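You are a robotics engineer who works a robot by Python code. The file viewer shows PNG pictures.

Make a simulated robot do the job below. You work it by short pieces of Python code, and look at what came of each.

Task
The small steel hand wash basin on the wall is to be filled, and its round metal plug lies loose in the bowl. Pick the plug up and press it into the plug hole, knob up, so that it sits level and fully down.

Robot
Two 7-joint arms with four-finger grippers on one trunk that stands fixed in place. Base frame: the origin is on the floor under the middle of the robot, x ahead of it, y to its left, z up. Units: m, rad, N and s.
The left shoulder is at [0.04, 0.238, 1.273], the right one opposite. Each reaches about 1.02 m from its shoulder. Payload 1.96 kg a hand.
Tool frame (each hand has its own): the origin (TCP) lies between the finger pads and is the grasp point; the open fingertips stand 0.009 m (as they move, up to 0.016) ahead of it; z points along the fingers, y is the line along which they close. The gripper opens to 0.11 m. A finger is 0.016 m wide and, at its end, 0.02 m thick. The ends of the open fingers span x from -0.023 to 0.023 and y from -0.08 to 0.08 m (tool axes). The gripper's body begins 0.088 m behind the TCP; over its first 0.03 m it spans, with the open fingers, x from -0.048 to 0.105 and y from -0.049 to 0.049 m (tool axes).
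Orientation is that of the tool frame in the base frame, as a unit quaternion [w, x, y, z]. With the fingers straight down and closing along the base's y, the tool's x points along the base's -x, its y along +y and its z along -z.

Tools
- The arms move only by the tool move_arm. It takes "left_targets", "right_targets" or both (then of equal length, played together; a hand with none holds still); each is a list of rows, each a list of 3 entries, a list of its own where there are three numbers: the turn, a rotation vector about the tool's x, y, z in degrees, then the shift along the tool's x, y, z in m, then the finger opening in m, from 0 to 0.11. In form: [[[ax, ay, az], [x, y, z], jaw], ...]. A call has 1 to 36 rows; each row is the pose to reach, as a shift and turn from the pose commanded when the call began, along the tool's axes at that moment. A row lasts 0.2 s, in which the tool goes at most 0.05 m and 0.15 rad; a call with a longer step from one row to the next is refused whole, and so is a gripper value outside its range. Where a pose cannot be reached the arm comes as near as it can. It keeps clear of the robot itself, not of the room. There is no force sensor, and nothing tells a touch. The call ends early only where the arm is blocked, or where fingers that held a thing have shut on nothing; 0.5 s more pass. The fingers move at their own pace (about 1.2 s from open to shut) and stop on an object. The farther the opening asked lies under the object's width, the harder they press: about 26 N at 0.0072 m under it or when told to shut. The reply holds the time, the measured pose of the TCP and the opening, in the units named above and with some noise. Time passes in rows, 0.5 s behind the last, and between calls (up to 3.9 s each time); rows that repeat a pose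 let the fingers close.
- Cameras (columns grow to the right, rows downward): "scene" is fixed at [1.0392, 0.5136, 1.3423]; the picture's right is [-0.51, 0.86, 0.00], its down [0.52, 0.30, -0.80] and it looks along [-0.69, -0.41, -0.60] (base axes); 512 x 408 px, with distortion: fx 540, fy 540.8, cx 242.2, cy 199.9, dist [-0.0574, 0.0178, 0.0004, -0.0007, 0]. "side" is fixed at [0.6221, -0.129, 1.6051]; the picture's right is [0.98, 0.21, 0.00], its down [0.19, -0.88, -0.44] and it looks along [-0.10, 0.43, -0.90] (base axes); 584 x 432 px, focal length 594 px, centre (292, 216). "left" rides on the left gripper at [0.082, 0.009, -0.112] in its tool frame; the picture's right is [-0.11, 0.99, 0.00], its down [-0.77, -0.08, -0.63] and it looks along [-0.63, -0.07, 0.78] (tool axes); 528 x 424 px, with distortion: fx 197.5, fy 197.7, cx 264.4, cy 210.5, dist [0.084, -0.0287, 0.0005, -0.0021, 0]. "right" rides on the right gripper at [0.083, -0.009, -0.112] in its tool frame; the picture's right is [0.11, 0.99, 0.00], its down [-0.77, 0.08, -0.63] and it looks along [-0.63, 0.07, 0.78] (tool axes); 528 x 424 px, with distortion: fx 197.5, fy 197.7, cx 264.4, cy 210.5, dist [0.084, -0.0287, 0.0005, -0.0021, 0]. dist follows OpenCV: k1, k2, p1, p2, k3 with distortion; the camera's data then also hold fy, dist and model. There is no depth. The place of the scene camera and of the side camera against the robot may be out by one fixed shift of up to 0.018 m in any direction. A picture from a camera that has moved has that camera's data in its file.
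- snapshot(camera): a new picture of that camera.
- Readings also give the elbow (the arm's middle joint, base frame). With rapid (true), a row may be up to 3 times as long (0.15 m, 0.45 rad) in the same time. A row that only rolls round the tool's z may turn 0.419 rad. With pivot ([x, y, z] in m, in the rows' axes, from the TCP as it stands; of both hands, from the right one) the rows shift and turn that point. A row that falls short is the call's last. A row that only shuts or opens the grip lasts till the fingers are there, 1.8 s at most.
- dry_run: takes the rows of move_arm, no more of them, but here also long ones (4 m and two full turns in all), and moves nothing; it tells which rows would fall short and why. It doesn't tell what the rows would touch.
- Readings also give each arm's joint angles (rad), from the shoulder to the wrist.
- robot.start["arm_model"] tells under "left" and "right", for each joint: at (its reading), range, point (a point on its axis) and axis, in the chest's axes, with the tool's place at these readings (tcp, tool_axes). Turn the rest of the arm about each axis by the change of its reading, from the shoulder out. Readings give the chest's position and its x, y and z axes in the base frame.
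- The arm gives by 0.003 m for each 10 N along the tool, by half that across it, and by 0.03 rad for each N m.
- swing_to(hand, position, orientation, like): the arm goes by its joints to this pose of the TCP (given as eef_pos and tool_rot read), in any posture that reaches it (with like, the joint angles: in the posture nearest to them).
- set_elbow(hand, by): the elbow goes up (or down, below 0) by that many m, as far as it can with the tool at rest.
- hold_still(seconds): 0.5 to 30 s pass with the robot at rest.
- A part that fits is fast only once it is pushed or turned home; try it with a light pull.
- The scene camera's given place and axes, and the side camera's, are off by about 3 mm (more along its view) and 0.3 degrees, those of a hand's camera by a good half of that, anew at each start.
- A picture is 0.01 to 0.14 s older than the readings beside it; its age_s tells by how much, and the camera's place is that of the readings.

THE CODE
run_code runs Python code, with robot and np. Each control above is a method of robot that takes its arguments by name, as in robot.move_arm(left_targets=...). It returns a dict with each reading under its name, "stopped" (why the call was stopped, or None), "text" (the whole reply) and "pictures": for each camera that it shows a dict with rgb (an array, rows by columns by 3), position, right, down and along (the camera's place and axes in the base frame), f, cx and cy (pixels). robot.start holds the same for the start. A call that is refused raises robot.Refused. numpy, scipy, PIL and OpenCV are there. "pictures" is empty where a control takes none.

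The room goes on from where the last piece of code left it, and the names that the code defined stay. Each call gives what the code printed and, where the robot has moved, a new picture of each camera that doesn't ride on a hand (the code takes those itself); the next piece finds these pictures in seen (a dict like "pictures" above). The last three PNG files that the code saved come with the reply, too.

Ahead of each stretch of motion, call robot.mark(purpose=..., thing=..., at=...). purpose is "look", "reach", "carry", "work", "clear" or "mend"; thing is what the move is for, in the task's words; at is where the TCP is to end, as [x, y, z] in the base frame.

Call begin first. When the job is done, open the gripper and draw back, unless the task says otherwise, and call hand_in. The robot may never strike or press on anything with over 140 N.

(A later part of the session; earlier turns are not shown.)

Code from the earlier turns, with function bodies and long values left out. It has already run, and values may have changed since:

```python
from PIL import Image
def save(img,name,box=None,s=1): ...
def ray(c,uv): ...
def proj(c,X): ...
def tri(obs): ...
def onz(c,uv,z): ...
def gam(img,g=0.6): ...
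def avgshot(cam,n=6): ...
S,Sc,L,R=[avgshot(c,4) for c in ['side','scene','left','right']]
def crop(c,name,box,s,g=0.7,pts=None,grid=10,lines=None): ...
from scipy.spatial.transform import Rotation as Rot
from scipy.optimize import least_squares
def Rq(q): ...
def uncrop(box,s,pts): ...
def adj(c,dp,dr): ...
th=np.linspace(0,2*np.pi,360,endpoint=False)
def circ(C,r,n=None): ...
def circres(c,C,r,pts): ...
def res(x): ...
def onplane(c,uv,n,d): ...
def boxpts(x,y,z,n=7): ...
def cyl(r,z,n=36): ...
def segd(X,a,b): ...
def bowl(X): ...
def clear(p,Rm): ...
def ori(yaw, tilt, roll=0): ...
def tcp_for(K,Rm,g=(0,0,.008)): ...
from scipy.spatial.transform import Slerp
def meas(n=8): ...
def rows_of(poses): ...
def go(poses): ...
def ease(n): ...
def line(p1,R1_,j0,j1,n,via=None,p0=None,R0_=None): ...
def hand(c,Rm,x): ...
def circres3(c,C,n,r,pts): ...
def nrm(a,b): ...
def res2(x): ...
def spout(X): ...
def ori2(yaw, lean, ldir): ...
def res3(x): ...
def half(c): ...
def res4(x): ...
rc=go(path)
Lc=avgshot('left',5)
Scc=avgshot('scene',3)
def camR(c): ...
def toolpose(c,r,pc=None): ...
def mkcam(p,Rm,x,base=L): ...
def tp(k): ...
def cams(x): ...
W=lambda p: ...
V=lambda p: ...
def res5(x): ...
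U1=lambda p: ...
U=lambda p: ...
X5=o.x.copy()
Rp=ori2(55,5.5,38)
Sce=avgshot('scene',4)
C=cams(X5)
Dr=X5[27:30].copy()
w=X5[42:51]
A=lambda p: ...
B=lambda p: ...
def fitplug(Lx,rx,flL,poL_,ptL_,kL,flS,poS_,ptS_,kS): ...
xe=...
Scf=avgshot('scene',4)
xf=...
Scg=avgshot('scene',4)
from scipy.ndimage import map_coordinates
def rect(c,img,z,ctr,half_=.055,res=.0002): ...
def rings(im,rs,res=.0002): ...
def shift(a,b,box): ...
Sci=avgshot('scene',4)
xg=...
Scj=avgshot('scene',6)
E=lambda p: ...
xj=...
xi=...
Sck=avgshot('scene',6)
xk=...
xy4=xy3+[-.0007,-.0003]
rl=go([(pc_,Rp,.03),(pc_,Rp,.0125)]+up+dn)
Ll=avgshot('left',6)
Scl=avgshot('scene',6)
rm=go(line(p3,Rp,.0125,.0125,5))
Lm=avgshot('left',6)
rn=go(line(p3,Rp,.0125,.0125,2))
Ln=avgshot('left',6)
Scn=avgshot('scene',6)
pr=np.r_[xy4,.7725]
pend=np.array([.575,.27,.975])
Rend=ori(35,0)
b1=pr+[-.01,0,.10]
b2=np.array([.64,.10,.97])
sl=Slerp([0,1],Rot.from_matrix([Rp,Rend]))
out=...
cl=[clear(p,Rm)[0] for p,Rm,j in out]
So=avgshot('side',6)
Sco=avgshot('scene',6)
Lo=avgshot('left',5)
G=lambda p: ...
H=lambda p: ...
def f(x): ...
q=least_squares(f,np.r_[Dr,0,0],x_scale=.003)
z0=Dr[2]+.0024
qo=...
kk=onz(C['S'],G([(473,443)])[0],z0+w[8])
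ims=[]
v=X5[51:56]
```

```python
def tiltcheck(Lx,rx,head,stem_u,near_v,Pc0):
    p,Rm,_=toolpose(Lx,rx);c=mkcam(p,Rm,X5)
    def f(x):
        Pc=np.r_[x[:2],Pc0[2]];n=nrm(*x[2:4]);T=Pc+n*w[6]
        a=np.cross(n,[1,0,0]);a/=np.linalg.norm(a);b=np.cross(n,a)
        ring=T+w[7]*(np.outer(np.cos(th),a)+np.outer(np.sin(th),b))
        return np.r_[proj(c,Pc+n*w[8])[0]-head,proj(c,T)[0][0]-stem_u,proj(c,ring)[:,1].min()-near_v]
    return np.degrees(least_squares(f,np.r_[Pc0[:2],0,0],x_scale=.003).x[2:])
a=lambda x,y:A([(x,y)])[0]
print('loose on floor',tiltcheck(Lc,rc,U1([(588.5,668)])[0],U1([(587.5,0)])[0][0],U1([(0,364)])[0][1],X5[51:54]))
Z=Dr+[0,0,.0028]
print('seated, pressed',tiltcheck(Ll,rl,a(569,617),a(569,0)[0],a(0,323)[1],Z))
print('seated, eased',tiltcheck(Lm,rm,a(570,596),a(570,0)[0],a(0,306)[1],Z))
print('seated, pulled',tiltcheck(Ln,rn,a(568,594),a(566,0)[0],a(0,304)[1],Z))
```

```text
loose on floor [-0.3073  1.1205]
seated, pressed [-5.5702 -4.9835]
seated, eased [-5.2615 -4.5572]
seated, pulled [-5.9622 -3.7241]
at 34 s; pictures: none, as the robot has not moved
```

```python
def hl(s,Pc):
    az=np.radians(np.arange(65,140,1.));rs=np.linspace(.029,.033,5)
    I=np.array([[map_coordinates(s['rgb'].mean(2),proj(C['Sc'],Pc+[r*np.cos(t),r*np.sin(t),w[6]*(.034-r)/.0063])[0][::-1,None],order=1)[0] for r in rs] for t in az]).mean(1)
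    W_=np.maximum(I-.5*I.max(),0);return round(float(np.degrees(W_@az/W_.sum())),1),round(float(I.max()))
Po=Dr+[-.001,.0007,.0026]
for nm,s,Pc in[('hover',Sce,xe[6:9]),('14N',Scf,xf[6:9]),('32N',Scg,xg[6:9]),('53N',Sci,xi[6:9]),('askew',Scj,xj[6:9]),('free',Sck,xk[6:9]),('26N',Scl,Po),('pull',Scn,Po),('final',Sco,Po)]: print(nm,hl(s,Pc))
crop(Lo,'a.png',(75,85,160,162),12,g=.8,grid=5)
```

```text
hover (108.1, 237)
14N (110.0, 230)
32N (109.6, 230)
53N (111.1, 230)
askew (95.7, 238)
free (108.8, 244)
26N (110.0, 242)
pull (109.6, 232)
final (108.3, 244)
at 34 s; pictures: a.png
```

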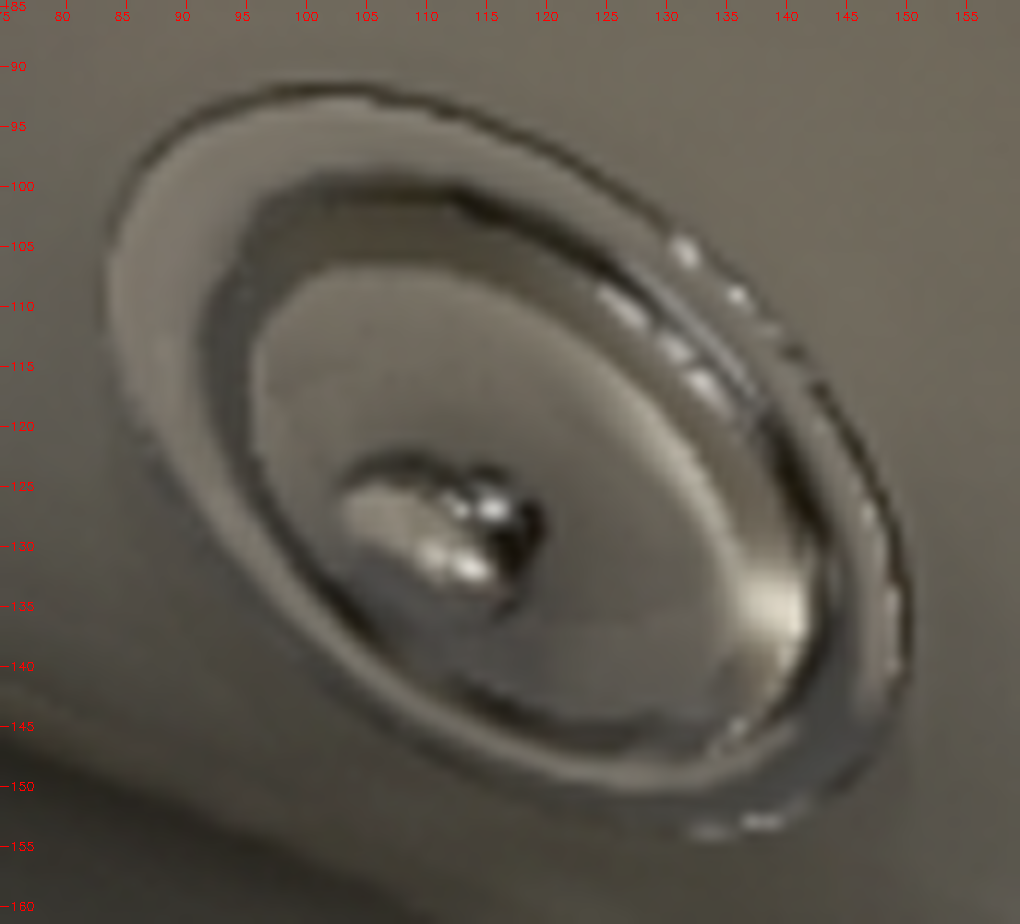

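Request:
hand_in()

```text
Handed in.
```

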